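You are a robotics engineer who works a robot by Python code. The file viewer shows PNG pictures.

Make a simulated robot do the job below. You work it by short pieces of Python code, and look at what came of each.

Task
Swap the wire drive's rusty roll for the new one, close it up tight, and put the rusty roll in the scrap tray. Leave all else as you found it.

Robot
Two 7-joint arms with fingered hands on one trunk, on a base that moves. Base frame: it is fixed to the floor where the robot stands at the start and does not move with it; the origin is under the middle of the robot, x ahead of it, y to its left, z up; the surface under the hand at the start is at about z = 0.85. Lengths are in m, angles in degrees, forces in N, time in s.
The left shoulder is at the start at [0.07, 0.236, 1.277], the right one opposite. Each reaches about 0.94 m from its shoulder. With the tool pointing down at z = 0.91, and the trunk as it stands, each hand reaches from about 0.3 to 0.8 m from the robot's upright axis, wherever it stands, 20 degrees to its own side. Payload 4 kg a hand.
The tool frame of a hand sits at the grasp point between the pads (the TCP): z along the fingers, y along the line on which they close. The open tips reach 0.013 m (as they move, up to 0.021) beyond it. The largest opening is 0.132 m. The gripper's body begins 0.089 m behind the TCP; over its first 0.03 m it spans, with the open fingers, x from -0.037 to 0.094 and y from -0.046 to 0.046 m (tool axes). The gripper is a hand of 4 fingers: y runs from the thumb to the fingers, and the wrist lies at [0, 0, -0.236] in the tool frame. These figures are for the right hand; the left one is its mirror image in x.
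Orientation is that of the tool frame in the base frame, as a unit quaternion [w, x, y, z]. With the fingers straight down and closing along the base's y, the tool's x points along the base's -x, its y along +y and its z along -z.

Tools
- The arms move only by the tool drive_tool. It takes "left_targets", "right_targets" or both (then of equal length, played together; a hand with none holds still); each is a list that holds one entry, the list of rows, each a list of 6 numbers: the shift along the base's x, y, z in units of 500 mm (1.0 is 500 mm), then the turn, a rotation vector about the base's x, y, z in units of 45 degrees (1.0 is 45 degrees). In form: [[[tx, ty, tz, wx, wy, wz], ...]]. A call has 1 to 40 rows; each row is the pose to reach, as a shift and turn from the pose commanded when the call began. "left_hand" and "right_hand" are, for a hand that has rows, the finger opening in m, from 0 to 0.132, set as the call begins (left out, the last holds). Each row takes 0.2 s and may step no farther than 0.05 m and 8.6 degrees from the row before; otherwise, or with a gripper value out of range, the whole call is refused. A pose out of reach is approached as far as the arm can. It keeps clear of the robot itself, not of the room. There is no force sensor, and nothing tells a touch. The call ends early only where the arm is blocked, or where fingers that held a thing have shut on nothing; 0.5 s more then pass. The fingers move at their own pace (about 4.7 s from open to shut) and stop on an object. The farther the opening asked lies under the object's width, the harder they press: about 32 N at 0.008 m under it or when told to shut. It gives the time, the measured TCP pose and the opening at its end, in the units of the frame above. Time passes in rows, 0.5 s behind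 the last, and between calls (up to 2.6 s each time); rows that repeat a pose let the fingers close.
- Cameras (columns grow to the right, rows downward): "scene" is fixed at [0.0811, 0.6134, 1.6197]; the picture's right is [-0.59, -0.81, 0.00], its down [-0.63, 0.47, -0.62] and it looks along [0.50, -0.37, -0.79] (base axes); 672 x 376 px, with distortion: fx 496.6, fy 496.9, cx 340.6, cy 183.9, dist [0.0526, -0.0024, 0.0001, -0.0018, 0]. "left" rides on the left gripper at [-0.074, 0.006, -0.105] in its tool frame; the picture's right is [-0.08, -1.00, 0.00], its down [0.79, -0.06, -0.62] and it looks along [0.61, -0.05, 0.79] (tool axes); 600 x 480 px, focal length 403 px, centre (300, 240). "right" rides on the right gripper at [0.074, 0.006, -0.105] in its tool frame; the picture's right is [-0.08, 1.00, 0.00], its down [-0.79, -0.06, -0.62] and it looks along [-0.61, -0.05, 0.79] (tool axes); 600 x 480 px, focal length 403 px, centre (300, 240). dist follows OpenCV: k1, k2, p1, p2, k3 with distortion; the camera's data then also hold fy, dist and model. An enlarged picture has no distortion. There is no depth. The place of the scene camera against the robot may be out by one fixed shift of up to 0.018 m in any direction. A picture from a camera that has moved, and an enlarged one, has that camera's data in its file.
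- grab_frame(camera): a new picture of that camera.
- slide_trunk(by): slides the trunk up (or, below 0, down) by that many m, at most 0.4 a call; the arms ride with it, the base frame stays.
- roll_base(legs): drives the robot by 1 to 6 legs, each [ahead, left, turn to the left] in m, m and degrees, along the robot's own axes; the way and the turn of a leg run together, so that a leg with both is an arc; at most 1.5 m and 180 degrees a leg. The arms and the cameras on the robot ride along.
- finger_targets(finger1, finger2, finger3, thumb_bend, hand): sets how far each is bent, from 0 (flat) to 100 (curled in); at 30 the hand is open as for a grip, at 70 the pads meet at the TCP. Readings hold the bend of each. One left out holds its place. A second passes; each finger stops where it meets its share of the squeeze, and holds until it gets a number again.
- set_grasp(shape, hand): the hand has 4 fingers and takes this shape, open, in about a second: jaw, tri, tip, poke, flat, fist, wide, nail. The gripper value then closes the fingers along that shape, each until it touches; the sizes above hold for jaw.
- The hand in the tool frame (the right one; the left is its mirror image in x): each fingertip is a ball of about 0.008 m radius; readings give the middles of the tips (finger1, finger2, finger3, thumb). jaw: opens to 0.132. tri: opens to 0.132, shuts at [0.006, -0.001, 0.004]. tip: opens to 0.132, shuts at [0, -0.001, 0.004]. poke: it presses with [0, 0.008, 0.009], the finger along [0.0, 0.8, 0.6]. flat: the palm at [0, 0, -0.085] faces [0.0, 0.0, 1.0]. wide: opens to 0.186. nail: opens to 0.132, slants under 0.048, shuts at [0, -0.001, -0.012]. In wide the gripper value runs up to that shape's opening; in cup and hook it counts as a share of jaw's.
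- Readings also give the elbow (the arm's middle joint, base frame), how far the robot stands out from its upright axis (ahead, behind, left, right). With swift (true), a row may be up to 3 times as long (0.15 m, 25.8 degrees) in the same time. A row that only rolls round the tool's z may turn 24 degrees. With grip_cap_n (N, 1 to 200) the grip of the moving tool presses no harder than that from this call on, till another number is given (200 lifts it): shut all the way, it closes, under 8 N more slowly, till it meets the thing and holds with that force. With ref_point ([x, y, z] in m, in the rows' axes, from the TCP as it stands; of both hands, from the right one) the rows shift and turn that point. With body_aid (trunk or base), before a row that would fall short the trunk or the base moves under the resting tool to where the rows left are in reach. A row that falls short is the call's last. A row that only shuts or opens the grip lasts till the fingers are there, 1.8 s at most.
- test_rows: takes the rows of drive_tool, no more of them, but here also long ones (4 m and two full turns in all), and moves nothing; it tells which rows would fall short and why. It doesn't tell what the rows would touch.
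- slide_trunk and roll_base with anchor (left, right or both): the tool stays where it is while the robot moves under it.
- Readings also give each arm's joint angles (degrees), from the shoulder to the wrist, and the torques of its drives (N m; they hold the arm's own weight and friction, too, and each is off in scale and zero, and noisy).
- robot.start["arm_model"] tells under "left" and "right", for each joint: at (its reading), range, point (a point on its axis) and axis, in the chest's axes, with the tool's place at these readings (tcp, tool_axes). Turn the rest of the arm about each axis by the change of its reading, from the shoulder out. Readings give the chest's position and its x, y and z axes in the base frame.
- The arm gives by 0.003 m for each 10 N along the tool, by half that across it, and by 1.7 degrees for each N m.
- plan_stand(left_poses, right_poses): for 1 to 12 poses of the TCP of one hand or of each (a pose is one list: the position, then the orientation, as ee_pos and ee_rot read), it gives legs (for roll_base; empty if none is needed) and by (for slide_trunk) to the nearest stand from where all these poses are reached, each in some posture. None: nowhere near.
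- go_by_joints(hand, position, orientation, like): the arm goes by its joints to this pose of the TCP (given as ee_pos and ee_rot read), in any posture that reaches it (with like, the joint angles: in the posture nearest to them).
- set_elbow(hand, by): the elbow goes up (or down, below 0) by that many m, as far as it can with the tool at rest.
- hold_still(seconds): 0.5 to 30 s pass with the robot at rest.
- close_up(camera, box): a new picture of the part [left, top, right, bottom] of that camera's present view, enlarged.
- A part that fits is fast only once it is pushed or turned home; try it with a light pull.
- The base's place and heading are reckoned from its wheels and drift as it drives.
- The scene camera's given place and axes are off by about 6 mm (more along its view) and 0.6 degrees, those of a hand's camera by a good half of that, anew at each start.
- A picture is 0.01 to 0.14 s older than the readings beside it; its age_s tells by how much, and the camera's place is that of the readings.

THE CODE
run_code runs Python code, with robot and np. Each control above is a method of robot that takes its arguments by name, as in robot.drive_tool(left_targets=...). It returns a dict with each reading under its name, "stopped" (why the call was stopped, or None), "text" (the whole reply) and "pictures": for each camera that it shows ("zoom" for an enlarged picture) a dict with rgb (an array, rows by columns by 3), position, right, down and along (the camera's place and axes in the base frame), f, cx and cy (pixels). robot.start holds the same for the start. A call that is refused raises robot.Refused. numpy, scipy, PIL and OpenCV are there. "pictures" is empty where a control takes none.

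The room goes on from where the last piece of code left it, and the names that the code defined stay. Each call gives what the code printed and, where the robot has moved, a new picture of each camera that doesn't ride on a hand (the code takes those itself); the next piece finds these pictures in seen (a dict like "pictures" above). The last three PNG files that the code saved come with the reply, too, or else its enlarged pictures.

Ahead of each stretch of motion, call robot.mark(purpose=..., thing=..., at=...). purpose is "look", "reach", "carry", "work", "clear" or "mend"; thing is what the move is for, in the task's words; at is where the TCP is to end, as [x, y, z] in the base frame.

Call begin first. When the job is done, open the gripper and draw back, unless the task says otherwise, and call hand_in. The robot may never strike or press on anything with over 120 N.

Request:
begin()

```text
The code runs in /workdir/runs/start0.
time: 0.0
left_ee_pos: [0.5127, 0.4412, 1.2585]
left_ee_rot: [0.002, 0.0, 1.0, 0.0]
left_finger_gap: 0.1319
left_shape: jaw
left_bend: [30.0, 30.0, 30.0, 30.0]
left_fingertips: [[-0.0236, 0.0737, 0.0053], [-0.0003, 0.0741, 0.0049], [0.0233, 0.0734, 0.0047], [-0.0002, -0.0761, 0.0041]]
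left_joint angles: [-22.1, 146.3, 20.3, 81.5, -83.8, 51.9, -163.4]
left_joint torques: [10.98, 7.24, 7.4, -3.45, -0.07, -0.11, 0.0]
left_elbow: [0.2111, 0.4175, 1.5399]
right_ee_pos: [0.6268, -0.0695, 1.1434]
right_ee_rot: [0.0, 0.001, 1.0, -0.001]
right_finger_gap: 0.1321
right_shape: jaw
right_bend: [30.0, 30.0, 30.0, 30.0]
right_fingertips: [[0.0231, 0.0747, 0.0043], [-0.0006, 0.0739, 0.0051], [-0.0229, 0.0743, 0.0053], [0.0002, -0.0748, 0.0036]]
right_joint angles: [121.5, 3.8, -118.6, 61.4, -83.7, 39.5, 51.8]
right_joint torques: [15.43, 2.87, 5.35, -3.72, -0.43, -0.1, 0.25]
right_elbow: [0.376, -0.2296, 1.4463]
trunk travel left (down, up): [-0.756, 0.184]
robot x, y, heading: [0.0019, 0.0008, 0.1]
stands out: [0.681, 0.288, 0.525, 0.313]
chest position: [0.0048, 0.0008, 1.2766]
chest axes: [[1.0, 0.0, -0.0038], [0.0, 1.0, -0.0013], [0.0038, 0.0013, 1.0]]
at 0 s; pictures: scene
```

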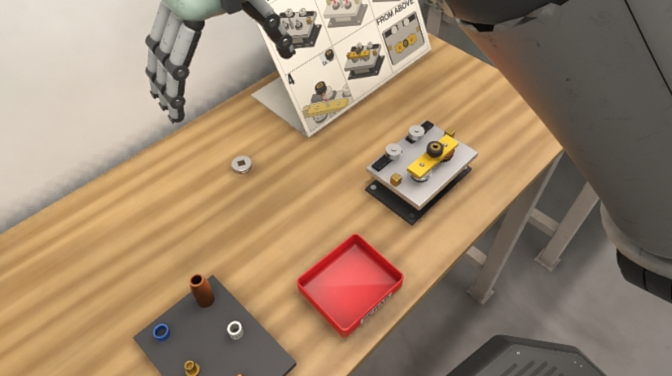

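```python
from PIL import Image
import json
def save(p,name):
    Image.fromarray(p['rgb']).save(name)
print(robot.start.keys())
print(robot.start['arm_model'])
for c in ['left','right']:
    r=robot.grab_frame(camera=c)
    p=r['pictures'][c]
    print({k:v for k,v in p.items() if k!='rgb'})
    save(p,c+'0.png')
r=robot.close_up(camera='scene',box=[250,0,450,140])
print(r['pictures'].keys())
p=r['pictures']['zoom']; print({k:v for k,v in p.items() if k!='rgb'}, p['rgb'].shape)
save(p,'z0.png')
```

```text
dict_keys(['stopped', 'text', 'time', 'left_ee_pos', 'left_ee_rot', 'left_finger_gap', 'left_shape', 'left_bend', 'left_fingertips', 'left_joint angles', 'left_joint torques', 'left_elbow', 'right_ee_pos', 'right_ee_rot', 'right_finger_gap', 'right_shape', 'right_bend', 'right_fingertips', 'right_joint angles', 'right_joint torques', 'right_elbow', 'trunk travel left (down, up)', 'robot x, y, heading', 'stands out', 'chest position', 'chest axes', 'pictures', 'arm_model'])
{'left': {'at': [-22.11, 146.3, 20.34, 81.49, -83.83, 51.9, -163.36], 'range': [[-66.0, 170.0], [-23.0, 147.0], [-147.0, 147.0], [2.0, 144.0], [-84.0, 84.0], [-115.0, 115.0], [-172.0, 172.0]], 'point': [[0.0651, 0.1606, 0.0007], [0.0651, 0.2338, 0.0008], [0.0975, 0.2915, 0.0814], [0.2024, 0.4171, 0.2639], [0.4816, 0.3786, 0.2733], [0.4998, 0.4378, 0.2252], [0.5005, 0.4379, 0.1702]], 'axis': [[0.0, -1.0, -0.0013], [0.9279, 0.0005, -0.3728], [-0.3102, -0.5538, -0.7727], [0.1285, 0.7809, -0.6113], [-0.1673, -0.5905, -0.7895], [-0.958, 0.2864, -0.0112], [-0.012, -0.0008, 0.9999]], 'slides': [False, False, False, False, False, False, False], 'tcp': [0.5027, 0.438, -0.0112], 'tool_axes': [[-0.9999, 0.0, -0.012], [0.0, 1.0, 0.0008], [0.012, 0.0008, -0.9999]]}, 'right': {'at': [121.46, 3.79, -118.65, 61.39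, -83.66, 39.54, 51.78], 'range': [[-66.0, 170.0], [-23.0, 147.0], [-147.0, 147.0], [2.0, 144.0], [-84.0, 84.0], [-115.0, 115.0], [-172.0, 172.0]], 'point': [[0.0651, -0.1639, 0.0003], [0.0651, -0.2372, 0.0002], [0.1536, -0.2441, 0.0548], [0.3696, -0.2329, 0.1704], [0.5764, -0.0413, 0.1681], [0.6161, -0.0722, 0.1079], [0.6164, -0.0721, 0.0529]], 'axis': [[0.0, -1.0, -0.0013], [0.5251, 0.0011, -0.8511], [0.8492, -0.0667, 0.5238], [-0.4339, 0.4773, 0.7641], [0.6014, -0.4781, 0.6401], [0.6189, 0.7855, 0.0052], [0.0068, 0.0013, -1.0]], 'slides': [False, False, False, False, False, False, False], 'tcp': [0.6177, -0.0719, -0.1285], 'tool_axes': [[-1.0, 0.0003, -0.0068], [0.0003, 1.0, 0.0013], [0.0068, 0.0013, -1.0]]}}
{'position': array([0.5873, 0.4469, 1.3656]), 'right': array([ 7.69e-02, -9.97e-01,  9.00e-04]), 'down': array([-0.7873, -0.0601,  0.6136]), 'along': array([-0.6118, -0.0479, -0.7895]), 'f': 403.0, 'cx': 300.0, 'cy': 240.0, 'age_s': 0.026}
{'position': array([ 0.5512, -0.0623,  1.2479]), 'right': array([ 0.0786,  0.9969, -0.002 ]), 'down': array([ 0.785 , -0.0606,  0.6166]), 'along': array([ 0.6145, -0.05  , -0.7873]), 'f': 403.0, 'cx': 300.0, 'cy': 240.0, 'age_s': 0.045}
dict_keys(['zoom'])
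{'position': array([0.0811, 0.6134, 1.6197]), 'right': array([-0.5923, -0.8057,  0.    ]), 'down': array([-0.6329,  0.4654, -0.6187]), 'along': array([ 0.4985, -0.3665, -0.7856]), 'f': 1351.2, 'cx': 310.1, 'cy': 496.6, 'age_s': 0.017} (378, 672, 3)
at 0 s; pictures: left0.png, right0.png, z0.png
```

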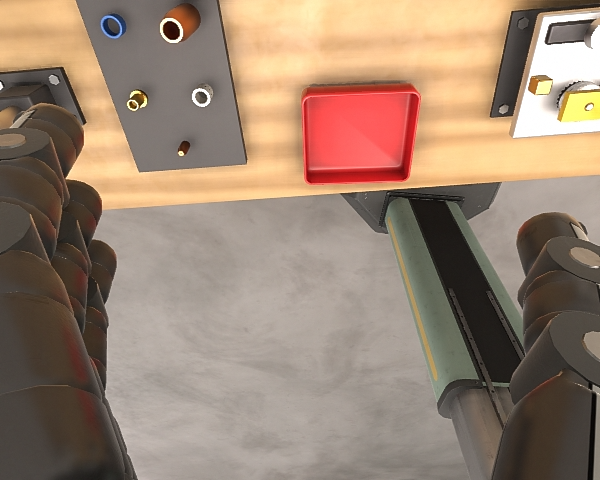

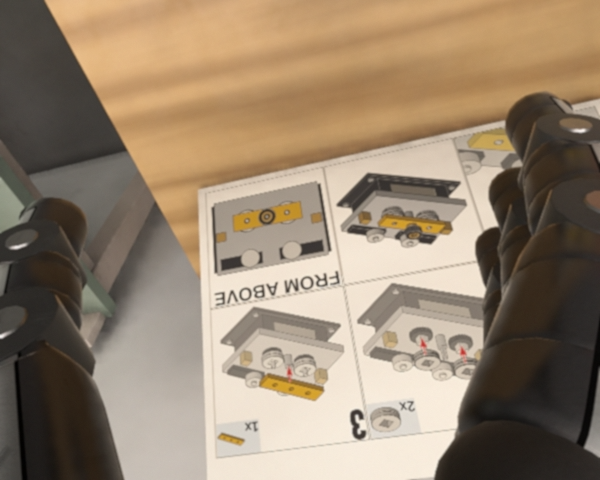

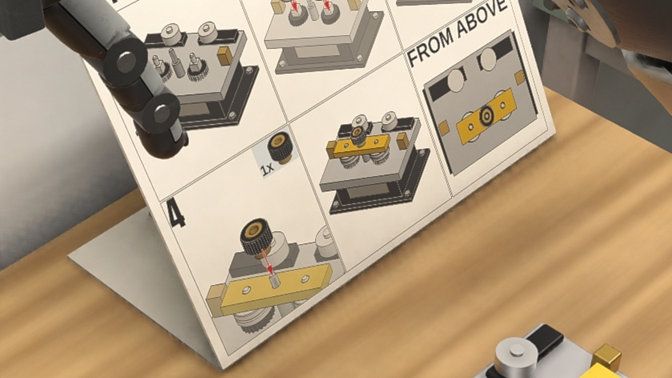

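```python
def zoom(cam,box,name,rot=False):
    r=robot.close_up(camera=cam,box=box)
    p=r['pictures']['zoom']
    im=Image.fromarray(p['rgb'])
    if rot: im=im.rotate(180)
    im.save(name)
    return p
zs_drive=zoom('scene',[355,110,495,230],'z1.png')
zs_new=zoom('scene',[210,140,275,185],'z2.png')
zc=zoom('right',[190,130,510,470],'z3.png',rot=True)
for p in (zs_drive,zs_new): print({k:v for k,v in p.items() if k!='rgb'}, p['rgb'].shape)
```

```text
{'position': array([0.0811, 0.6134, 1.6197]), 'right': array([-0.5923, -0.8057,  0.    ]), 'down': array([-0.6329,  0.4654, -0.6187]), 'along': array([ 0.4985, -0.3665, -0.7856]), 'f': 1564.6, 'cx': 70.7, 'cy': 232.5, 'age_s': 0.017} (378, 672, 3)
{'position': array([0.0811, 0.6134, 1.6197]), 'right': array([-0.5923, -0.8057,  0.    ]), 'down': array([-0.6329,  0.4654, -0.6187]), 'along': array([ 0.4985, -0.3665, -0.7856]), 'f': 4175.2, 'cx': 1157.4, 'cy': 368.0, 'age_s': 0.017} (378, 672, 3)
at 0 s; pictures: z1.png, z2.png, z3.png
```

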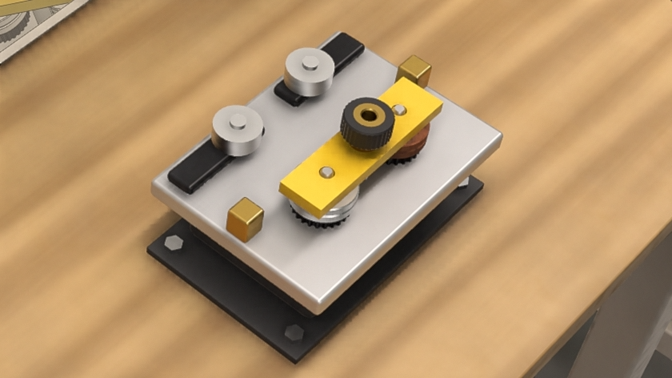

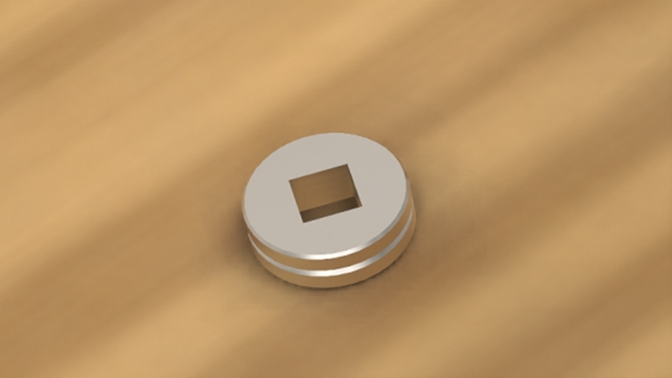

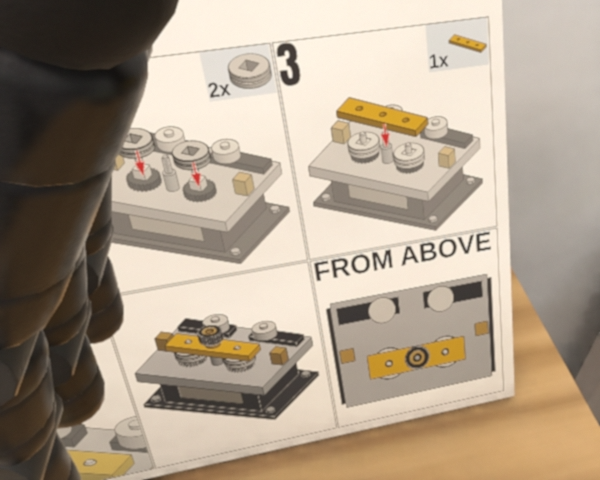

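```python
zs2=zoom('scene',[400,128,470,188],'z1.png')
zl=zoom('left',[480,0,600,140],'z2.png')
zc2=zoom('scene',[270,0,380,70],'z3.png')
for p in (zs2,zl): print({k:v for k,v in p.items() if k!='rgb'}, p['rgb'].shape)
```

```text
{'position': array([0.0811, 0.6134, 1.6197]), 'right': array([-0.5923, -0.8057,  0.    ]), 'down': array([-0.6329,  0.4654, -0.6187]), 'along': array([ 0.4985, -0.3665, -0.7856]), 'f': 3127.2, 'cx': -257.8, 'cy': 351.5, 'age_s': 0.017} (378, 672, 3)
{'position': array([0.5873, 0.4469, 1.3656]), 'right': array([ 7.69e-02, -9.97e-01,  9.00e-04]), 'down': array([-0.7873, -0.0601,  0.6136]), 'along': array([-0.6118, -0.0479, -0.7895]), 'f': 1381.9, 'cx': -428.6, 'cy': 822.9, 'age_s': 0.026} (480, 600, 3)
at 0 s; pictures: z1.png, z2.png, z3.png
```

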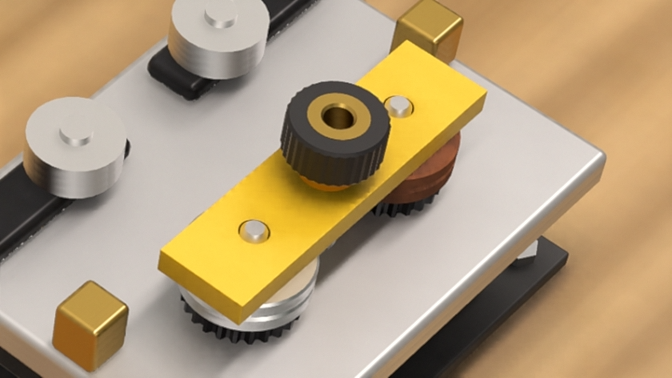

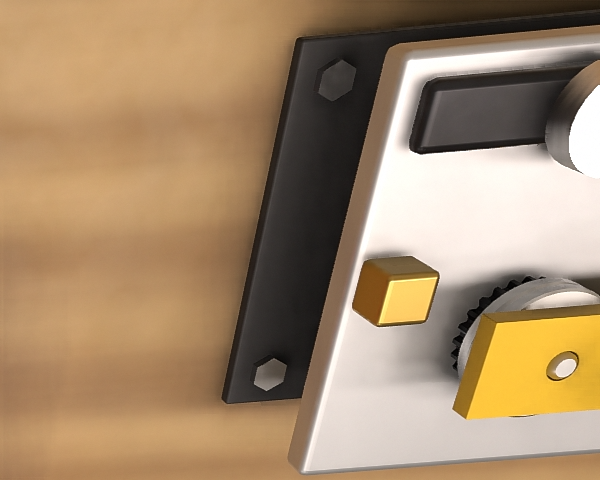

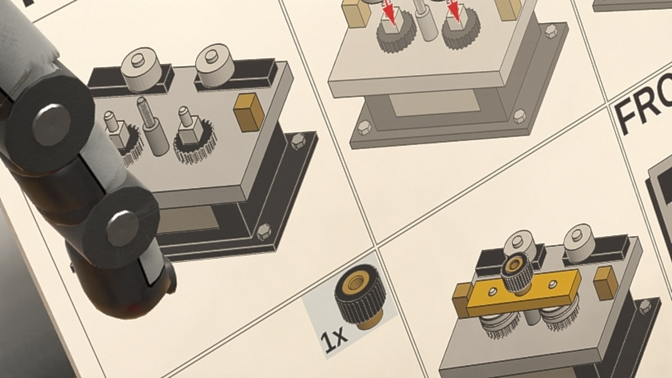

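```python
def ray(p,u,v):
    d=np.array(p['along'])+np.array(p['right'])*(u-p['cx'])/p['f']+np.array(p['down'])*(v-p['cy'])/p['f']
    return np.array(p['position'],float), d/np.linalg.norm(d)
def onz(p,u,v,z):
    o,d=ray(p,u,v); return o+d*(z-o[2])/d[2]
def tri(obs):
    A=np.zeros((3,3));b=np.zeros(3);rs=[]
    for p,u,v in obs:
        o,d=ray(p,u,v); M=np.eye(3)-np.outer(d,d);A+=M;b+=M@o;rs.append((o,M))
    x=np.linalg.solve(A,b)
    return x,[round(float(np.linalg.norm(M@(x-o))),4) for o,M in rs]
def proj(p,x):
    v=np.array(x)-np.array(p['position']);z=v@np.array(p['along'])
    return np.array([p['cx']+p['f']*(v@np.array(p['right']))/z,p['cy']+p['f']*(v@np.array(p['down']))/z])
np.set_printoptions(precision=4,suppress=True)
print('pinL',tri([(zs2,254,229),(zl,567,368)]))
print('plate far-left corner',tri([(zs2,160,250),(zl,496,321)]))
print('plate near-left corner',tri([(zs2,240,308),(zl,468,418)]))
print('bolt far',tri([(zs_drive,173,241),(zl,338,77)]))
print('bolt near',tri([(zs_drive,294,331),(zl,270,375)]))
print('base near corner',tri([(zs_drive,297,359),(zl,226,403)]))
print('deck near corner',tri([(zs_drive,320,305),(zl,303,470)]))
for n,u,v in [('knob',339,113),('pinR',399,104),('pinL',254,229)]:
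    for z in (0.92,0.93,0.94,0.95): print(n,z,onz(zs2,u,v,z))
print('new',onz(zs_new,326,193,0.862))
```

```text
pinL (array([0.4625, 0.1438, 0.946 ]), [0.0104, 0.0104])
plate far-left corner (array([0.4737, 0.1691, 0.9428]), [0.0098, 0.0098])
plate near-left corner (array([0.4444, 0.1645, 0.9432]), [0.0105, 0.0105])
bolt far (array([0.523 , 0.201 , 0.8597]), [0.0097, 0.0097])
bolt near (array([0.4269, 0.1866, 0.862 ]), [0.0098, 0.0098])
base near corner (array([0.4134, 0.1954, 0.8559]), [0.0096, 0.0096])
deck near corner (array([0.4107, 0.1885, 0.9092]), [0.0103, 0.0103])
knob 0.92 [0.4921 0.0868 0.92  ]
knob 0.93 [0.4862 0.0943 0.93  ]
knob 0.94 [0.4803 0.1018 0.94  ]
knob 0.95 [0.4745 0.1094 0.95  ]
pinR 0.92 [0.484  0.0696 0.92  ]
pinR 0.93 [0.4783 0.0773 0.93  ]
pinR 0.94 [0.4725 0.0851 0.94  ]
pinR 0.95 [0.4667 0.0929 0.95  ]
pinL 0.92 [0.4729 0.1386 0.92  ]
pinL 0.93 [0.4673 0.1454 0.93  ]
pinL 0.94 [0.4617 0.1522 0.94  ]
pinL 0.95 [0.4561 0.159  0.95  ]
new [0.7224 0.3884 0.862 ]
at 0 s; pictures: none, as the robot has not moved
```

```python
from scipy.spatial.transform import Rotation as Rot
from scipy.optimize import least_squares
def q2R(q): return Rot.from_quat([q[1],q[2],q[3],q[0]])
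def R2q(R):
    q=R.as_quat(); return [float(q[3]),float(q[0]),float(q[1]),float(q[2])]
RD=q2R([0,0,1,0])
def Ryaw(a): return Rot.from_euler('z',a,degrees=True)*RD
S=robot.start
zf=zoom('scene',[130,20,310,135],'z1.png')
print({k:v for k,v in zf.items() if k!='rgb'})
for t in S['left_fingertips']:
    w=np.array(S['left_ee_pos'])+q2R(S['left_ee_rot']).apply(t); print(w,proj(zf,w))
d=np.array([0.46,0.11,0.96])-np.array(S['right_ee_pos'])
for yaw in (-150,-120,-90,-60,0,90,180):
    r=robot.test_rows(right_targets=[[list(d/0.5)+[0,0,yaw/45]]])
    print(yaw,r['text'])
print(r.keys())
zt=zoom('scene',[285,225,420,345],'z2.png')
ztl=zoom('left',[285,65,440,200],'z3.png')
```

```text
{'position': array([0.0811, 0.6134, 1.6197]), 'right': array([-0.5923, -0.8057,  0.    ]), 'down': array([-0.6329,  0.4654, -0.6187]), 'along': array([ 0.4985, -0.3665, -0.7856]), 'f': 1637.6, 'cx': 729.1, 'cy': 536.8, 'age_s': 0.017}
[0.5363 0.5149 1.2533] [163.4928 217.9576]
[0.513  0.5153 1.2536] [191.8561 255.6609]
[0.4894 0.5146 1.2537] [225.2115 294.6558]
[0.5129 0.3651 1.2544] [575.3178  87.2787]
-150 right hand would fall short: row 1 (row 1: joint 5, 7 at its end (1 is at the shoulder); short by 0.116 m and 57.0 degrees; another posture of the arm reaches the last pose; with body_aid the robot looks for a place from which the rows are in reach)
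right fingertips at the last pose, as now bent (base frame): [[0.515, 0.057, 0.955], [0.495, 0.045, 0.955], [0.475, 0.034, 0.955], [0.42, 0.174, 0.956]]
-120 right hand would fall short: row 1 (row 1: joint 5, 7 at its end (1 is at the shoulder); short by 0.077 m and 30.0 degrees; another posture of the arm reaches the last pose; with body_aid the robot looks for a place from which the rows are in reach)
right fingertips at the last pose, as now bent (base frame): [[0.533, 0.092, 0.955], [0.522, 0.072, 0.955], [0.51, 0.052, 0.955], [0.393, 0.147, 0.956]]
-90 right hand would fall short: row 1 (row 1: joint 5, 7 at its end (1 is at the shoulder); short by 0.017 m and 5.0 degrees; another posture of the arm reaches the last pose; with body_aid the robot looks for a place from which the rows are in reach)
right fingertips at the last pose, as now bent (base frame): [[0.532, 0.132, 0.955], [0.532, 0.109, 0.955], [0.532, 0.086, 0.955], [0.383, 0.109, 0.956]]
-60 every row is in reach
right fingertips at the last pose, as now bent (base frame): [[0.51, 0.166, 0.955], [0.522, 0.146, 0.955], [0.533, 0.126, 0.955], [0.393, 0.072, 0.956]]
0 every row is in reach
right fingertips at the last pose, as now bent (base frame): [[0.435, 0.183, 0.955], [0.458, 0.183, 0.955], [0.481, 0.183, 0.955], [0.458, 0.034, 0.956]]
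90 every row is in reach
right fingertips at the last pose, as now bent (base frame): [[0.384, 0.086, 0.955], [0.384, 0.109, 0.955], [0.384, 0.132, 0.955], [0.533, 0.109, 0.956]]
180 every row is in reach
right fingertips at the last pose, as now bent (base frame): [[0.481, 0.035, 0.955], [0.458, 0.035, 0.955], [0.435, 0.035, 0.955], [0.458, 0.184, 0.956]]
dict_keys(['stopped', 'text', 'every row is in reach', 'right fingertips at the last pose, as now bent (base frame)', 'pictures'])
at 0 s; pictures: scene, z1.png, z2.png, z3.png
```

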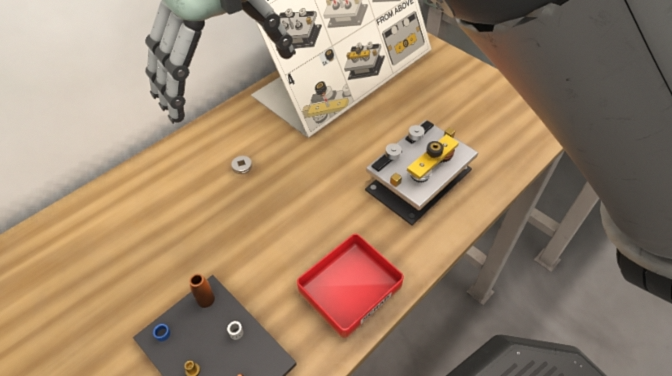

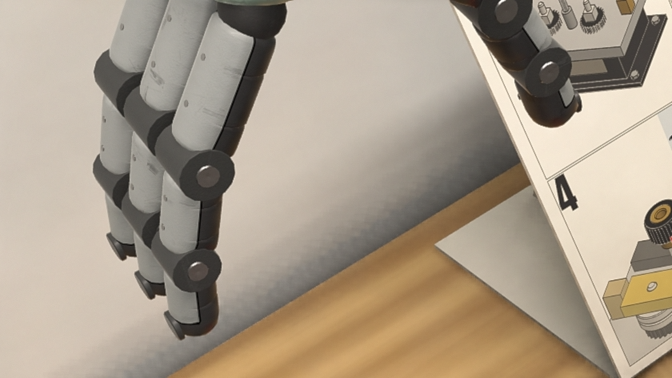

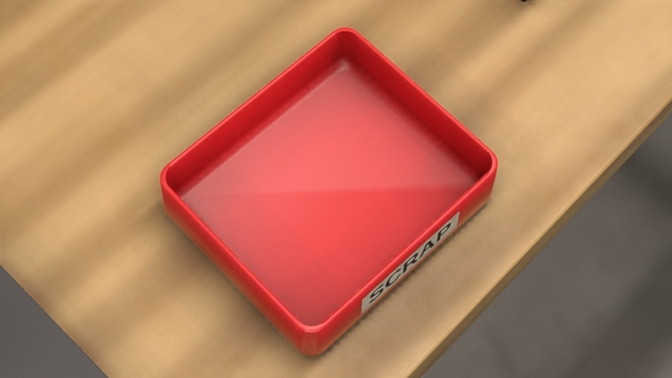

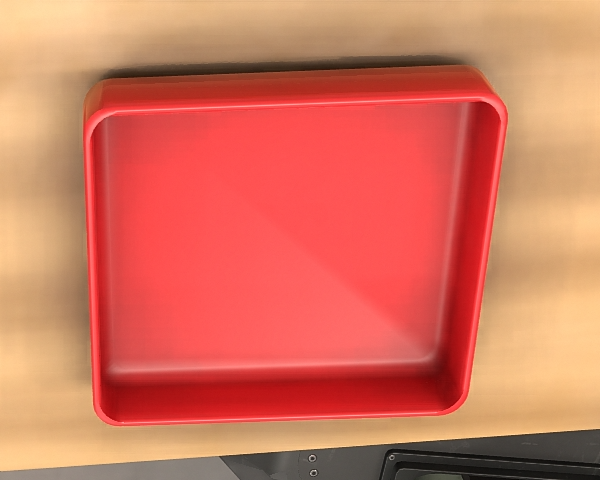

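```python
pl0=robot.grab_frame(camera='left')['pictures']['left']
def corr(p,c):
    R=Rot.from_rotvec(c[3:6]); q=dict(p); q['position']=np.array(p['position'])+c[:3]
    for k in ('right','down','along'): q[k]=R.apply(p[k])
    return q
pairs=[((zs2,254,229),(zl,567,368)),((zs2,160,250),(zl,496,321)),((zs2,240,308),(zl,468,418)),((zs_drive,173,241),(zl,338,77)),
((zs_drive,294,331),(zl,270,375)),((zs_drive,297,359),(zl,226,403)),((zs_drive,320,305),(zl,303,470)),
((zt,345,29),(ztl,499,104)),((zt,496,163),(ztl,461,408)),((zt,311,332),(ztl,106,420)),((zt,162,178),(ztl,92,117))]
tipsw=[np.array(S['left_ee_pos'])+q2R(S['left_ee_rot']).apply(t) for t in S['left_fingertips']]
def res(x):
    cs,cl=x[:6],x[6:12];P=x[12:].reshape(-1,3);r=[]
    for (a,b),X in zip(pairs,P):
        r+=list((proj(corr(a[0],cs),X)-a[1:])/2);r+=list((proj(corr(b[0],cl),X)-b[1:])/2)
    r+=list((proj(corr(zf,cs),tipsw[2])-[195,315])/4);r+=list((proj(corr(zf,cs),tipsw[3])-[550,105])/4)
    r+=list(cs[:3]/0.01)+list(cs[3:]/0.008)+list(cl[:3]/0.0025)+list(cl[3:]/0.004)
    r.append((P[5,2]-0.855)/0.004)
    return np.array(r)
x0=np.r_[np.zeros(12),np.concatenate([tri(list(p))[0] for p in pairs])]
s=least_squares(res,x0);print(s.cost,s.x[:12]);print(s.x[12:].reshape(-1,3))
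CS=s.x[:6]
zp=s.x[12:].reshape(-1,3)[0,2]
a=corr(zs2,CS)
pL=onz(a,254,229,zp);pR=onz(a,399,104,zp);print(pL,pR,np.linalg.norm(pL-pR),(pL+pR)/2,np.degrees(np.arctan2(*(pL-pR)[[1,0]])))
for z in (0.955,0.96,0.965,0.97):print(z,onz(a,339,115,z))
for uv in [(160,250),(240,308),(487,91),(407,40)]:print(onz(a,*uv,zp-0.003))
print('new',onz(corr(zs_new,CS),326,193,0.862))
print('card',[onz(corr(robot.start['pictures']['scene'],CS),*uv,0.85) for uv in [(307,137),(432,50)]])
```

```text
6.220272510419736 [-0.0047 -0.0082  0.0058 -0.0077  0.0001  0.0031 -0.001   0.0016 -0.0035
  0.0027 -0.0006 -0.0019]
[[0.4611 0.1364 0.9446]
 [0.4723 0.1624 0.942 ]
 [0.4429 0.1575 0.9421]
 [0.5217 0.1957 0.8606]
 [0.4254 0.1807 0.8618]
 [0.4118 0.1896 0.8557]
 [0.4091 0.182  0.9087]
 [0.4427 0.2995 0.8844]
 [0.33   0.2851 0.8844]
 [0.3137 0.4181 0.8827]
 [0.4272 0.4322 0.8812]]
[0.461  0.1367 0.9446] [0.4724 0.0688 0.9446] 0.06890610261474184 [0.4667 0.1027 0.9446] 99.49709176754986
0.955 [0.4734 0.0942 0.955 ]
0.96 [0.4705 0.098  0.96  ]
0.965 [0.4675 0.1018 0.965 ]
0.97 [0.4646 0.1056 0.97  ]
[0.4726 0.1619 0.9416]
[0.443  0.1577 0.9416]
[0.4626 0.0413 0.9416]
[0.4921 0.046  0.9416]
new [0.7247 0.3741 0.862 ]
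card [array([0.718 , 0.2202, 0.85  ]), array([ 0.7864, -0.2074,  0.85  ])]
at 0 s; pictures: none, as the robot has not moved
```

```python
CMD={'left':[np.array(S['left_ee_pos'],float),RD],'right':[np.array(S['right_ee_pos'],float),RD]}
YAW={'left':0.0,'right':0.0}
LAST=S
def rows_of(hand,poses):
    p0,R0=CMD[hand];out=[];prev=np.zeros(3)
    for p,R in poses:
        rv=(R*R0.inv()).as_rotvec()
        n=np.linalg.norm(rv)
        ax=rv/n if n>1e-9 else (prev/np.linalg.norm(prev) if np.linalg.norm(prev)>1e-9 else np.array([0,0,1.]))
        c=[ax*(n+2*np.pi*k) for k in (-2,-1,0,1)]
        rv=min(c,key=lambda v:np.linalg.norm(v-prev));prev=rv
        out.append([float(v) for v in np.r_[(np.array(p)-p0)/0.5,np.degrees(rv)/45]])
    return out
def show(r,hands=('left',)):
    print('t',r['time'],'stopped',r['stopped'])
    for h in hands:
        R=q2R(r[h+'_ee_rot']);e=(R*RD.inv()).as_euler('zyx',degrees=True)
        print(h,'pos',r[h+'_ee_pos'],'cmd',CMD[h][0],'yaw,tilts',np.round(e,2),'rot err',np.round(np.degrees((R*CMD[h][1].inv()).as_rotvec()),2),'gap',r[h+'_finger_gap'])
        print('  tips',r[h+'_fingertips'],'bend',r[h+'_bend']);print('  q',r[h+'_joint angles'],'tau',r[h+'_joint torques'],'elbow',r[h+'_elbow'])
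K=np.array([0.467,0.1025,0.965])
p0=CMD['left'][0]
for y0 in (-20,-40,-60,-80):
    poses=[(p0+(K+[0,0,0.06]-p0)*t,Ryaw(y0*t)) for t in np.linspace(0.1,1,10)]+[(K,Ryaw(y0))]+[(K,Ryaw(y0+20*i)) for i in range(1,20)]
    print(y0,robot.test_rows(left_targets=[rows_of('left',poses)])['text'][:400])
a=corr(zs2,CS)
for z in (0.93,0.935,0.94):print('press rolls',onz(a,75,134,z),onz(a,221,12,z))
```

```text
-20 left hand would fall short: row 10, 11, 12, 13, 14, 15, 16, 17, 18, 19, 20, 21, 22, 23, 24, 25, 26, 27, 28, 29, 30 (row 10: joint 1, 2 at its end (1 is at the shoulder); short by 0.043 m and 2.0 degrees; another posture of the arm reaches the last pose; with body_aid the robot looks for a place from which the rows are in reach)
left fingertips at the last pose, as now bent (base frame): [[0.488, 0
-40 left hand would fall short: row 10, 11, 12, 13, 14, 15, 16, 17, 18, 19, 20, 21, 22, 23, 24, 25, 26, 27, 28, 29, 30 (row 10: joint 1, 2 at its end (1 is at the shoulder); short by 0.043 m and 4.0 degrees; another posture of the arm reaches the last pose; with body_aid the robot looks for a place from which the rows are in reach)
left fingertips at the last pose, as now bent (base frame): [[0.512, 0
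-60 left hand would fall short: row 10, 11, 12, 13, 14, 15, 16, 17, 18, 19, 20, 21, 22, 23, 24, 25, 26, 27, 28, 29, 30 (row 10: joint 1, 2 at its end (1 is at the shoulder); short by 0.043 m and 6.0 degrees; another posture of the arm reaches the last pose; with body_aid the robot looks for a place from which the rows are in reach)
left fingertips at the last pose, as now bent (base frame): [[0.53, 0.
-80 left hand would fall short: row 10, 11, 12, 13, 14, 15, 16, 17, 18, 19, 20, 21, 22, 23, 24, 25, 26, 27, 28, 29, 30 (row 10: joint 1, 2, 7 at its end (1 is at the shoulder); short by 0.043 m and 8.0 degrees; another posture of the arm reaches the last pose; with body_aid the robot looks for a place from which the rows are in reach)
left fingertips at the last pose, as now bent (base frame): [[0.541
press rolls [0.5291 0.145  0.93  ] [0.5419 0.0751 0.93  ]
press rolls [0.5258 0.1484 0.935 ] [0.5386 0.0789 0.935 ]
press rolls [0.5226 0.1517 0.94  ] [0.5353 0.0827 0.94  ]
at 0 s; pictures: scene
```

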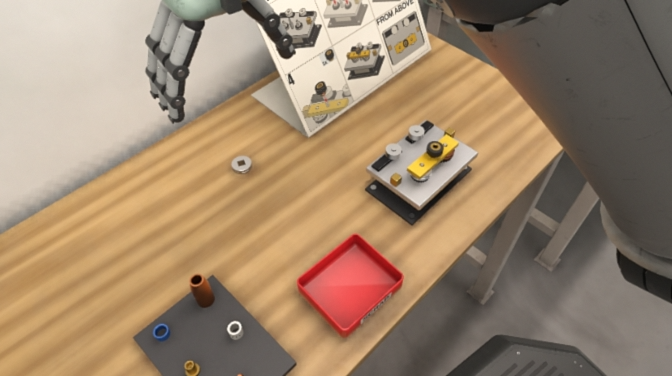

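```python
AM=S['arm_model']
def fk(hand,q,r=None,full=False):
    r=r or LAST;m=AM[hand];R=np.eye(3);t=np.zeros(3);pts=[];axs=[]
    for i in range(7):
        ax=np.array(m['axis'][i]);ax=ax/np.linalg.norm(ax);pt=np.array(m['point'][i])
        pts.append(R@pt+t);axs.append(R@ax)
        Ri=Rot.from_rotvec(ax*np.radians(q[i]-m['at'][i])).as_matrix()
        t=t+R@(pt-Ri@pt);R=R@Ri
    C=np.array(r['chest axes']).T;c=np.array(r['chest position'])
    p=c+C@(R@np.array(m['tcp'])+t);Rt=Rot.from_matrix(C@R@np.array(m['tool_axes']).T)
    if full:return p,Rt,[c+C@x for x in pts],[C@x for x in axs]
    return p,Rt
print(fk('left',S['left_joint angles'])[0],fk('right',S['right_joint angles'])[0])
def ik(hand,p,R,q0,dz=0,w=0.02):
    rg=np.array(AM[hand]['range']);mid=rg.mean(1);half=(rg[:,1]-rg[:,0])/2
    def f(q):
        pp,RR=fk(hand,q);u=(q-mid)/half;u[6]=0
        return np.r_[(pp+[0,0,dz]-p)*100,(RR*R.inv()).as_rotvec()*30,w*u**3*10]
    s=least_squares(f,np.clip(q0,rg[:,0]+.1,rg[:,1]-.1),bounds=(rg[:,0]-np.r_[[0]*6,400],rg[:,1]+np.r_[[0]*6,400]))
    return s.x,np.linalg.norm(s.fun[:6])
rng=np.random.default_rng(0)
rg=np.array(AM['left']['range'])
sols=[]
for i in range(25):
    q,e=ik('left',K+[0,0,0.09],Ryaw(0),rng.uniform(rg[:,0],rg[:,1]))
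    q[6]=(q[6]+180)%360-180
    if e<0.1 and not any(np.abs(q-s).max()<5 for s in sols): sols.append(q);print(np.round(q,1),e,fk('left',q,full=True)[2][3])
```

```text
[0.5074 0.439  1.2628] [ 0.622  -0.0712  1.1464]
[ 126.7   23.7 -119.7  114.3  -64.    24.9  -92.4] 0.0005673453498107084 [0.3431 0.3492 1.461 ]
at 0 s; pictures: none, as the robot has not moved
```

```python
qa=np.array(S['left_joint angles'])
qb,e=ik('left',K+[0,0,0.09],Ryaw(-65),sols[0]);print(qb,e)
for t in np.linspace(0,1,11):
    p,R,pts,_=fk('left',qa+(qb-qa)*t,full=True);print(round(t,1),p,R.apply([0,0,1]),'elbow',pts[3])
for nm,p,y in [('knob',K,-65),('table',[0.55,0.28,0.88],0),('tray',[0.38,0.36,0.88],0),('new',[0.725,0.374,0.87],0),('rusty',[0.472,0.069,0.94],90)]:
    q,e=ik('left',np.array(p),Ryaw(y),sols[0]);print(nm,np.round(q,1),round(e,3),fk('left',q,full=True)[2][3])
```

```text
[ 126.6731   23.6626 -119.7522  114.2943  -63.9708   24.8664 -157.4556] 0.0005673732783832259
0.0 [0.5074 0.439  1.2628] [ 0.0082 -0.0003 -1.    ] elbow [0.2082 0.4183 1.5392]
0.1 [0.4497 0.5314 1.2515] [ 0.108  -0.1013 -0.989 ] elbow [0.1315 0.4819 1.515 ]
0.2 [0.4074 0.5695 1.1952] [ 0.1822 -0.2489 -0.9513] elbow [0.0768 0.5321 1.4588]
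0.3 [0.3997 0.5504 1.1216] [ 0.2193 -0.4197 -0.8808] elbow [0.0565 0.5659 1.3851]
0.4 [0.4231 0.4816 1.0611] [ 0.2001 -0.5801 -0.7896] elbow [0.0745 0.5815 1.3128]
0.5 [0.4578 0.3798 1.0312] [ 0.1173 -0.6937 -0.7106] elbow [0.1251 0.5786 1.2598]
0.6 [0.4814 0.2674 1.0301] [-0.0088 -0.7304 -0.6829] elbow [0.195  0.558  1.2392]
0.7 [0.483  0.1678 1.042 ] [-0.1303 -0.6725 -0.7285] elbow [0.2668 0.5218 1.2561]
0.8 [0.4692 0.1006 1.0501] [-0.1892 -0.5189 -0.8336] elbow [0.323  0.4727 1.3067]
0.9 [0.4584 0.0781 1.0501] [-0.1456 -0.285  -0.9474] elbow [0.3506 0.4141 1.38  ]
1.0 [0.467  0.1025 1.055 ] [-0. -0. -1.] elbow [0.3431 0.3492 1.461 ]
knob [ 113.7   23.4 -120.2  112.9  -63.2   12.3 -158.3] 0.001 [0.378  0.3478 1.3948]
table [  98.4   41.7 -118.8   92.1  -66.6    5.4 -130. ] 0.001 [0.3468 0.4451 1.3025]
tray [  94.6   73.2 -112.7  123.8  -74.    -8.9 -130.9] 0.002 [0.1983 0.5589 1.2752]
new [  86.3   12.5 -147.    19.5  -55.    50.1 -153.3] 1.18 [0.4103 0.2931 1.2284]
rusty [ 109.5   17.8 -119.5  108.2  -62.4   10.6   -1.8] 0.001 [0.3947 0.3148 1.3755]
at 0 s; pictures: none, as the robot has not moved
```

```python
def pose7(p,y): return [float(v) for v in p]+R2q(Ryaw(y))
r=robot.plan_stand(left_poses=[pose7(K,-65),pose7([0.725,0.374,0.868],0),pose7([0.725,0.374,0.868],60),pose7([0.725,0.374,0.95],60),pose7([0.38,0.36,0.88],0)],right_poses=[pose7([0.467,0.1025,0.95],-80),pose7([0.467,0.1025,0.95],100)])
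print(r['text'])
for dz in (0,-0.04,-0.08,-0.12):
    for nm,p,y in [('knobhi',K+[0,0,0.09],-65),('new',[0.725,0.374,0.87],0),('tray',[0.38,0.36,0.95],0)]:
        q,e=ik('left',np.array(p),Ryaw(y),sols[0],dz=dz);print(dz,nm,np.round(q,1),round(e,3))
    for y in (-80,100):
        q,e=ik('right',K+[0,0,0.03],Ryaw(y),np.array(S['right_joint angles']),dz=dz);print(dz,'right',np.round(q,1),round(e,3))
```

```text
legs: [[0.075, 0.0, 0.0], [0.0, 0.0, -15.0]]
by: 0.0
0 knobhi [ 126.7   23.7 -119.8  114.3  -64.    24.9 -157.5] 0.001
0 new [  86.3   12.5 -147.    19.5  -55.    50.1 -153.3] 1.18
0 tray [ 114.8   73.8 -121.4  128.7  -80.     0.6 -127. ] 0.003
0 right [ 114.9   -8.2 -114.7   88.7  -62.1   25.2  177.7] 0.002
0 right [ 114.9   -8.2 -114.7   88.7  -62.    25.2   -2.2] 0.002
-0.04 knobhi [ 132.1   23.5 -119.6  113.5  -64.6   30.7 -158.2] 0.001
-0.04 new [  90.5   12.8 -147.    21.3  -59.7   51.1 -156.3] 0.936
-0.04 tray [ 125.9   73.2 -125.8  130.2  -82.9    6.8 -125.7] 0.003
-0.04 right [ 120.5   -7.9 -114.3   89.3  -61.5   30.5  178.4] 0.002
-0.04 right [ 120.5   -7.8 -114.3   89.4  -61.5   30.5   -1.6] 0.002
-0.08 knobhi [ 137.3   22.9 -119.8  111.8  -65.4   36.6 -159.7] 0.001
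-0.08 new [  94.7   13.  -147.    23.   -64.1   51.9 -159.2] 0.887
-0.08 tray [ 138.8   71.1 -132.7  131.   -84.    13.5 -125.1] 0.004
-0.08 right [ 125.9   -7.6 -114.    89.1  -61.1   36.   178.4] 0.002
-0.08 right [ 125.9   -7.6 -114.    89.1  -61.1   35.9   -1.6] 0.002
-0.12 knobhi [ 142.4   21.9 -120.6  109.2  -66.4   42.5 -161.9] 0.001
-0.12 new [  98.9   13.3 -147.    24.5  -68.4   52.5 -161.9] 1.026
-0.12 tray [ 150.7   67.8 -139.4  130.7  -84.    20.6 -125.3] 0.005
-0.12 right [ 131.1   -7.6 -114.1   88.   -60.9   41.6  177.7] 0.002
-0.12 right [ 131.1   -7.5 -114.    88.   -60.9   41.6   -2.3] 0.002
at 0 s; pictures: scene
```

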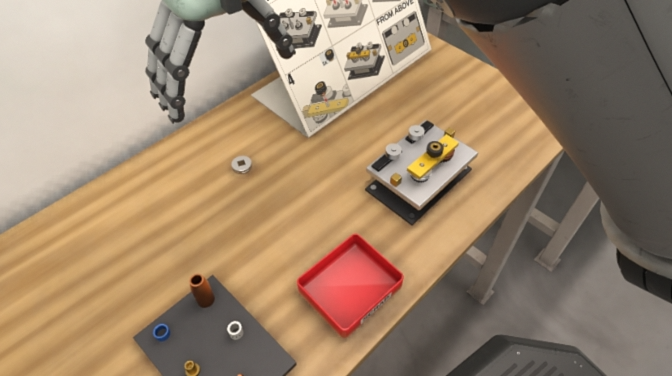

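```python
zb=zoom('scene',[400,170,672,376],'z1.png')
sc=corr(robot.start['pictures']['scene'],CS)
print('legs',onz(sc,481,300,0),onz(sc,547,266,0))
print('edge',onz(sc,350,372,0.85),onz(sc,560,152,0.85))
for z in (0.15,0.25,0.35):print('base',z,onz(sc,497,337,z),onz(sc,448,374,z),onz(sc,600,346,z),onz(sc,640,372,z),'| L',onz(pl0,378,233,z),onz(pl0,345,197,z),onz(pl0,485,217,z),onz(pl0,500,185,z))
for sh in ([0.045,0.02],[0.05,0.03],[0.06,0.02]):
    o=np.r_[sh,0]
    for nm,p,y in [('knobhi',K+[0,0,0.09],-65),('new',[0.725,0.374,0.87],0),('tray',[0.385,0.36,0.97],0)]:
        q,e=ik('left',np.array(p)-o,Ryaw(y),sols[0]);print(sh,nm,np.round(q,1),round(e,3))
    q,e=ik('right',K+[0,0,0.03]-o,Ryaw(100),np.array(S['right_joint angles']));print('right',np.round(q,1),round(e,3))
```

```text
legs [ 0.4001 -0.2581  0.    ] [ 0.3517 -0.5559  0.    ]
edge [0.2653 0.4433 0.85  ] [ 0.3695 -0.1883  0.85  ]
base 0.15 [ 0.2557 -0.1289  0.15  ] [0.2633 0.0697 0.15  ] [ 0.053  -0.3605  0.15  ] [-0.0637 -0.3896  0.15  ] | L [-0.299   0.0825  0.15  ] [-0.151   0.2296  0.15  ] [-0.1968 -0.2938  0.15  ] [-0.062  -0.2975  0.15  ]
base 0.25 [ 0.2436 -0.0791  0.25  ] [0.2506 0.106  0.25  ] [ 0.0545 -0.295   0.25  ] [-0.0542 -0.3222  0.25  ] | L [-0.226   0.1125  0.25  ] [-0.0903  0.2475  0.25  ] [-0.1323 -0.2329  0.25  ] [-0.0086 -0.2363  0.25  ]
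base 0.35 [ 0.2314 -0.0294  0.35  ] [0.2379 0.1423 0.35  ] [ 0.0561 -0.2296  0.35  ] [-0.0447 -0.2548  0.35  ] | L [-0.1531  0.1424  0.35  ] [-0.0295  0.2654  0.35  ] [-0.0678 -0.1719  0.35  ] [ 0.0448 -0.175   0.35  ]
[0.045, 0.02] knobhi [ 127.5   22.8 -116.3  122.   -63.    23.7 -148.2] 0.001
[0.045, 0.02] new [  90.1   23.2 -123.1   39.2  -67.7   25.1 -159. ] 0.003
[0.045, 0.02] tray [ 120.1   76.  -122.1  138.8  -83.     2.6 -119.1] 0.004
right [ 116.7   -4.2 -112.8  101.1  -60.6   21.5    5.6] 0.001
[0.05, 0.03] knobhi [ 127.4   21.4 -115.6  122.1  -62.6   23.7 -146.4] 0.001
[0.05, 0.03] new [  90.7   24.5 -121.4   43.4  -67.9   22.5 -156.8] 0.002
[0.05, 0.03] tray [ 120.7   74.7 -122.9  140.5  -82.     2.6 -116.3] 0.005
right [ 117.    -2.7 -112.8  103.6  -60.4   20.8    6.3] 0.001
[0.06, 0.02] knobhi [ 127.8   23.4 -115.3  124.9  -62.9   23.2 -145.7] 0.001
[0.06, 0.02] new [  91.3   27.9 -120.2   47.9  -67.9   20.2 -156.3] 0.002
[0.06, 0.02] tray [ 121.    78.1 -122.4  141.6  -84.     2.3 -118.1] 0.005
right [ 117.1   -4.2 -112.   103.8  -60.4   20.7    8.1] 0.001
at 0 s; pictures: z1.png
```

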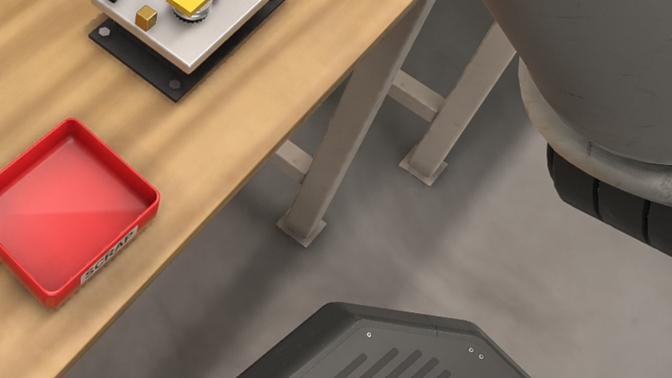

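```python
robot.mark(purpose='reach',thing="wire drive's knob",at=[0.467,0.1025,1.045])
r=robot.roll_base(legs=[[0.045,0.02,0]]);LAST=r
print(r['text'])
r=robot.set_grasp(shape='tri',hand='left');LAST=r
show(r,('left','right'))
tp=K+[0,0,0.08]
qb,e=ik('left',tp,Ryaw(-78),sols[0]);print(qb,e)
```

```text
time: 1.6
left_ee_pos: [0.5613, 0.4632, 1.257]
left_ee_rot: [0.0, -0.001, 1.0, -0.002]
left_finger_gap: 0.1319
left_shape: jaw
left_bend: [30.0, 30.0, 30.0, 30.0]
left_fingertips: [[-0.0236, 0.0737, 0.0053], [-0.0003, 0.0741, 0.0049], [0.0233, 0.0734, 0.0047], [-0.0002, -0.0761, 0.0041]]
left_joint angles: [-22.2, 146.4, 20.3, 81.4, -83.9, 52.0, -163.4]
left_joint torques: [11.27, 7.02, 7.92, -3.36, -0.15, -0.19, -0.01]
left_elbow: [0.2544, 0.4394, 1.5401]
right_ee_pos: [0.6743, -0.046, 1.1426]
right_ee_rot: [-0.002, 0.0, 1.0, -0.001]
right_finger_gap: 0.1321
right_shape: jaw
right_bend: [30.0, 30.0, 30.0, 30.0]
right_fingertips: [[0.0231, 0.0747, 0.0043], [-0.0006, 0.0739, 0.0051], [-0.0229, 0.0743, 0.0053], [0.0002, -0.0748, 0.0036]]
right_joint angles: [121.5, 3.7, -118.7, 61.2, -83.8, 39.6, 51.6]
right_joint torques: [15.4, 2.24, 5.1, -3.37, -0.54, -0.08, 0.27]
right_elbow: [0.4219, -0.2104, 1.444]
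trunk travel left (down, up): [-0.756, 0.184]
robot x, y, heading: [0.0509, 0.0209, -0.1]
stands out: [0.685, 0.288, 0.526, 0.31]
chest position: [0.0552, 0.0237, 1.2757]
chest axes: [[1.0, -0.0005, -0.0063], [0.0005, 1.0, -0.0024], [0.0063, 0.0024, 1.0]]
t 2.5 stopped None
left pos [0.5576, 0.4611, 1.2599] cmd [0.5127 0.4412 1.2585] yaw,tilts [-0.   -0.23 -0.23] rot err [-0.23 -0.23  0.  ] gap 0.132
  tips [[-0.0236, 0.0737, 0.0053], [-0.0003, 0.0741, 0.0049], [0.0231, 0.0995, -0.0099], [-0.0002, -0.0761, 0.0041]] bend [30.0, 30.0, 5.0, 29.0]
  q [-22.2, 146.3, 20.3, 81.4, -83.7, 51.9, -163.3] tau [10.42, 7.03, 7.17, -3.68, 0.03, -0.09, -0.07] elbow [0.2568, 0.4394, 1.5382]
right pos [0.6716, -0.0503, 1.1436] cmd [ 0.6268 -0.0695  1.1434] yaw,tilts [-0.11  0.   -0.  ] rot err [ 0.    0.   -0.11] gap 0.1321
  tips [[0.0231, 0.0747, 0.0043], [-0.0006, 0.0739, 0.0051], [-0.0229, 0.0743, 0.0053], [0.0002, -0.0748, 0.0036]] bend [30.0, 30.0, 30.0, 30.0]
  q [121.5, 3.7, -118.7, 61.2, -83.8, 39.6, 51.6] tau [15.32, 1.17, 4.04, -4.24, -0.49, 0.11, 0.24] elbow [0.4219, -0.2104, 1.444]
[ 126.0759   22.653  -116.5253  122.067   -62.8477   22.1541 -161.0271] 0.0007087009813977474
at 2 s; pictures: scene
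```

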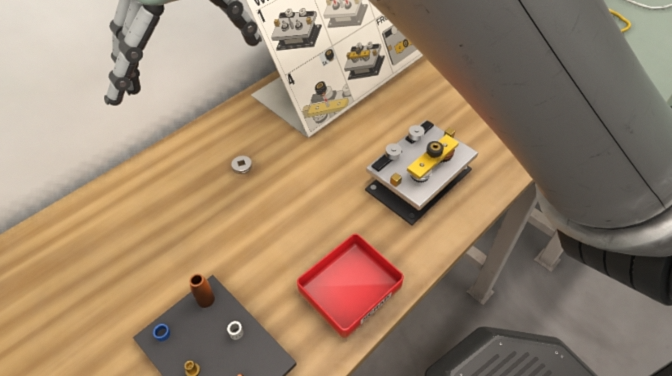

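```python
PICS={}
def snap(name,cam='left',box=None):
    r=robot.grab_frame(camera=cam) if box is None else robot.close_up(camera=cam,box=[int(round(v)) for v in box])
    p=r['pictures'][cam if box is None else 'zoom'];p=dict(p)
    if cam!='scene':
        src=r if cam+'_ee_pos' in r else LAST
        p['ee']=np.array(src[cam+'_ee_pos']);p['eR']=q2R(src[cam+'_ee_rot'])
    p['cam']=cam;PICS[name]=p;save(p,name+'.png');return p
snap('card','scene',[240,0,400,60])
r=robot.go_by_joints(hand='left',position=[float(v) for v in tp],orientation=R2q(Ryaw(-78)),like=[float(v) for v in qb]);LAST=r
CMD['left']=[tp.copy(),Ryaw(-78)];YAW['left']=-78
CMD['right']=[np.array(r['right_ee_pos']),q2R(r['right_ee_rot'])]
show(r,('left','right'));print(r['chest position'])
p=snap('a1');print(proj(p,K))
```

```text
t 9.2 stopped None
left pos [0.4684, 0.1014, 1.0441] cmd [0.467  0.1025 1.045 ] yaw,tilts [-77.82  -0.11  -0.23] rot err [-0.23 -0.11  0.18] gap 0.132
  tips [[-0.0236, 0.0737, 0.0053], [-0.0003, 0.0741, 0.0049], [0.0232, 0.1031, -0.0115], [-0.0002, -0.0761, 0.0041]] bend [30.0, 30.0, 0.0, 30.0]
  q [126.0, 23.0, -115.6, 123.0, -63.3, 21.9, -160.1] tau [12.21, -0.14, 9.99, -1.19, -0.1, -0.12, 0.04] elbow [0.3919, 0.3667, 1.4613]
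right pos [0.6727, -0.0491, 1.1426] cmd [ 0.6727 -0.0491  1.1426] yaw,tilts [ 0.    0.11 -0.  ] rot err [0. 0. 0.] gap 0.1321
  tips [[0.0231, 0.0747, 0.0043], [-0.0006, 0.0739, 0.0051], [-0.0229, 0.0743, 0.0053], [0.0002, -0.0748, 0.0036]] bend [30.0, 30.0, 30.0, 30.0]
  q [121.4, 3.5, -118.8, 61.0, -83.8, 39.7, 51.5] tau [15.12, 2.05, 4.04, -4.43, -0.46, -0.05, 0.2] elbow [0.4209, -0.2078, 1.4438]
[0.0505, 0.0205, 1.2761]
[301.658  124.0848]
at 9 s; pictures: scene, card.png, a1.png
```

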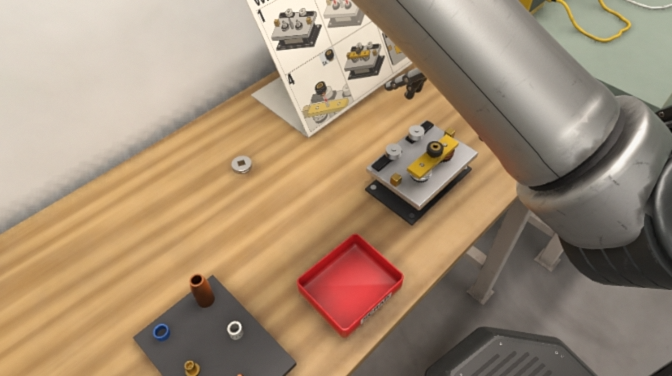

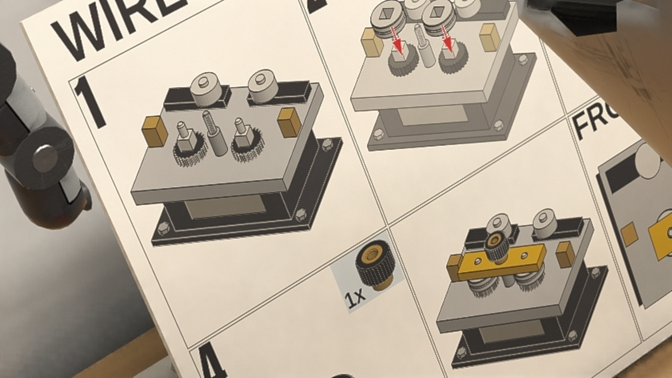

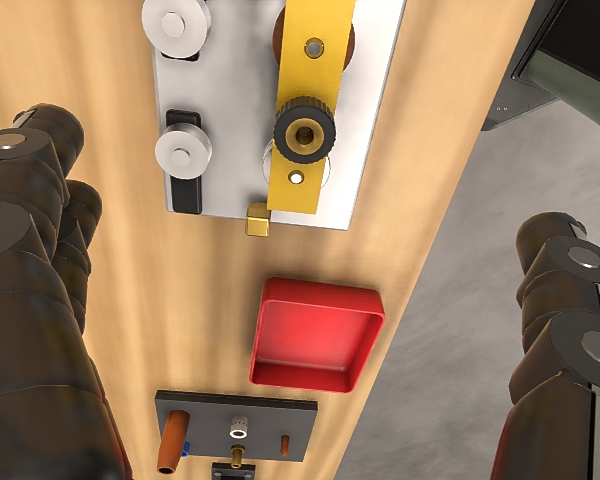

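```python
a2=snap('a2','left',[205,25,405,225])
a3=snap('a3','left',[135,0,375,245])
s1=snap('s1','scene',[400,128,470,188])
for p in (a2,a3): print({k:v for k,v in p.items() if k not in('rgb','eR')})
r=robot.grab_frame(camera='left');print(r.keys())
```

```text
{'position': array([0.4895, 0.0316, 1.1509]), 'right': array([-0.9582, -0.2861,  0.0026]), 'down': array([-0.2244,  0.757 ,  0.6136]), 'along': array([-0.1775,  0.5874, -0.7896]), 'f': 967.3, 'cx': 288.0, 'cy': 516.0, 'age_s': 0.03, 'ee': array([0.4684, 0.1014, 1.0441]), 'cam': 'left'}
{'position': array([0.4895, 0.0316, 1.1509]), 'right': array([-0.9582, -0.2861,  0.0026]), 'down': array([-0.2244,  0.757 ,  0.6136]), 'along': array([-0.1775,  0.5874, -0.7896]), 'f': 789.6, 'cx': 388.2, 'cy': 470.2, 'age_s': 0.03, 'ee': array([0.4684, 0.1014, 1.0441]), 'cam': 'left'}
dict_keys(['stopped', 'text', 'taken', 'pictures'])
at 9 s; pictures: a2.png, a3.png, s1.png
```

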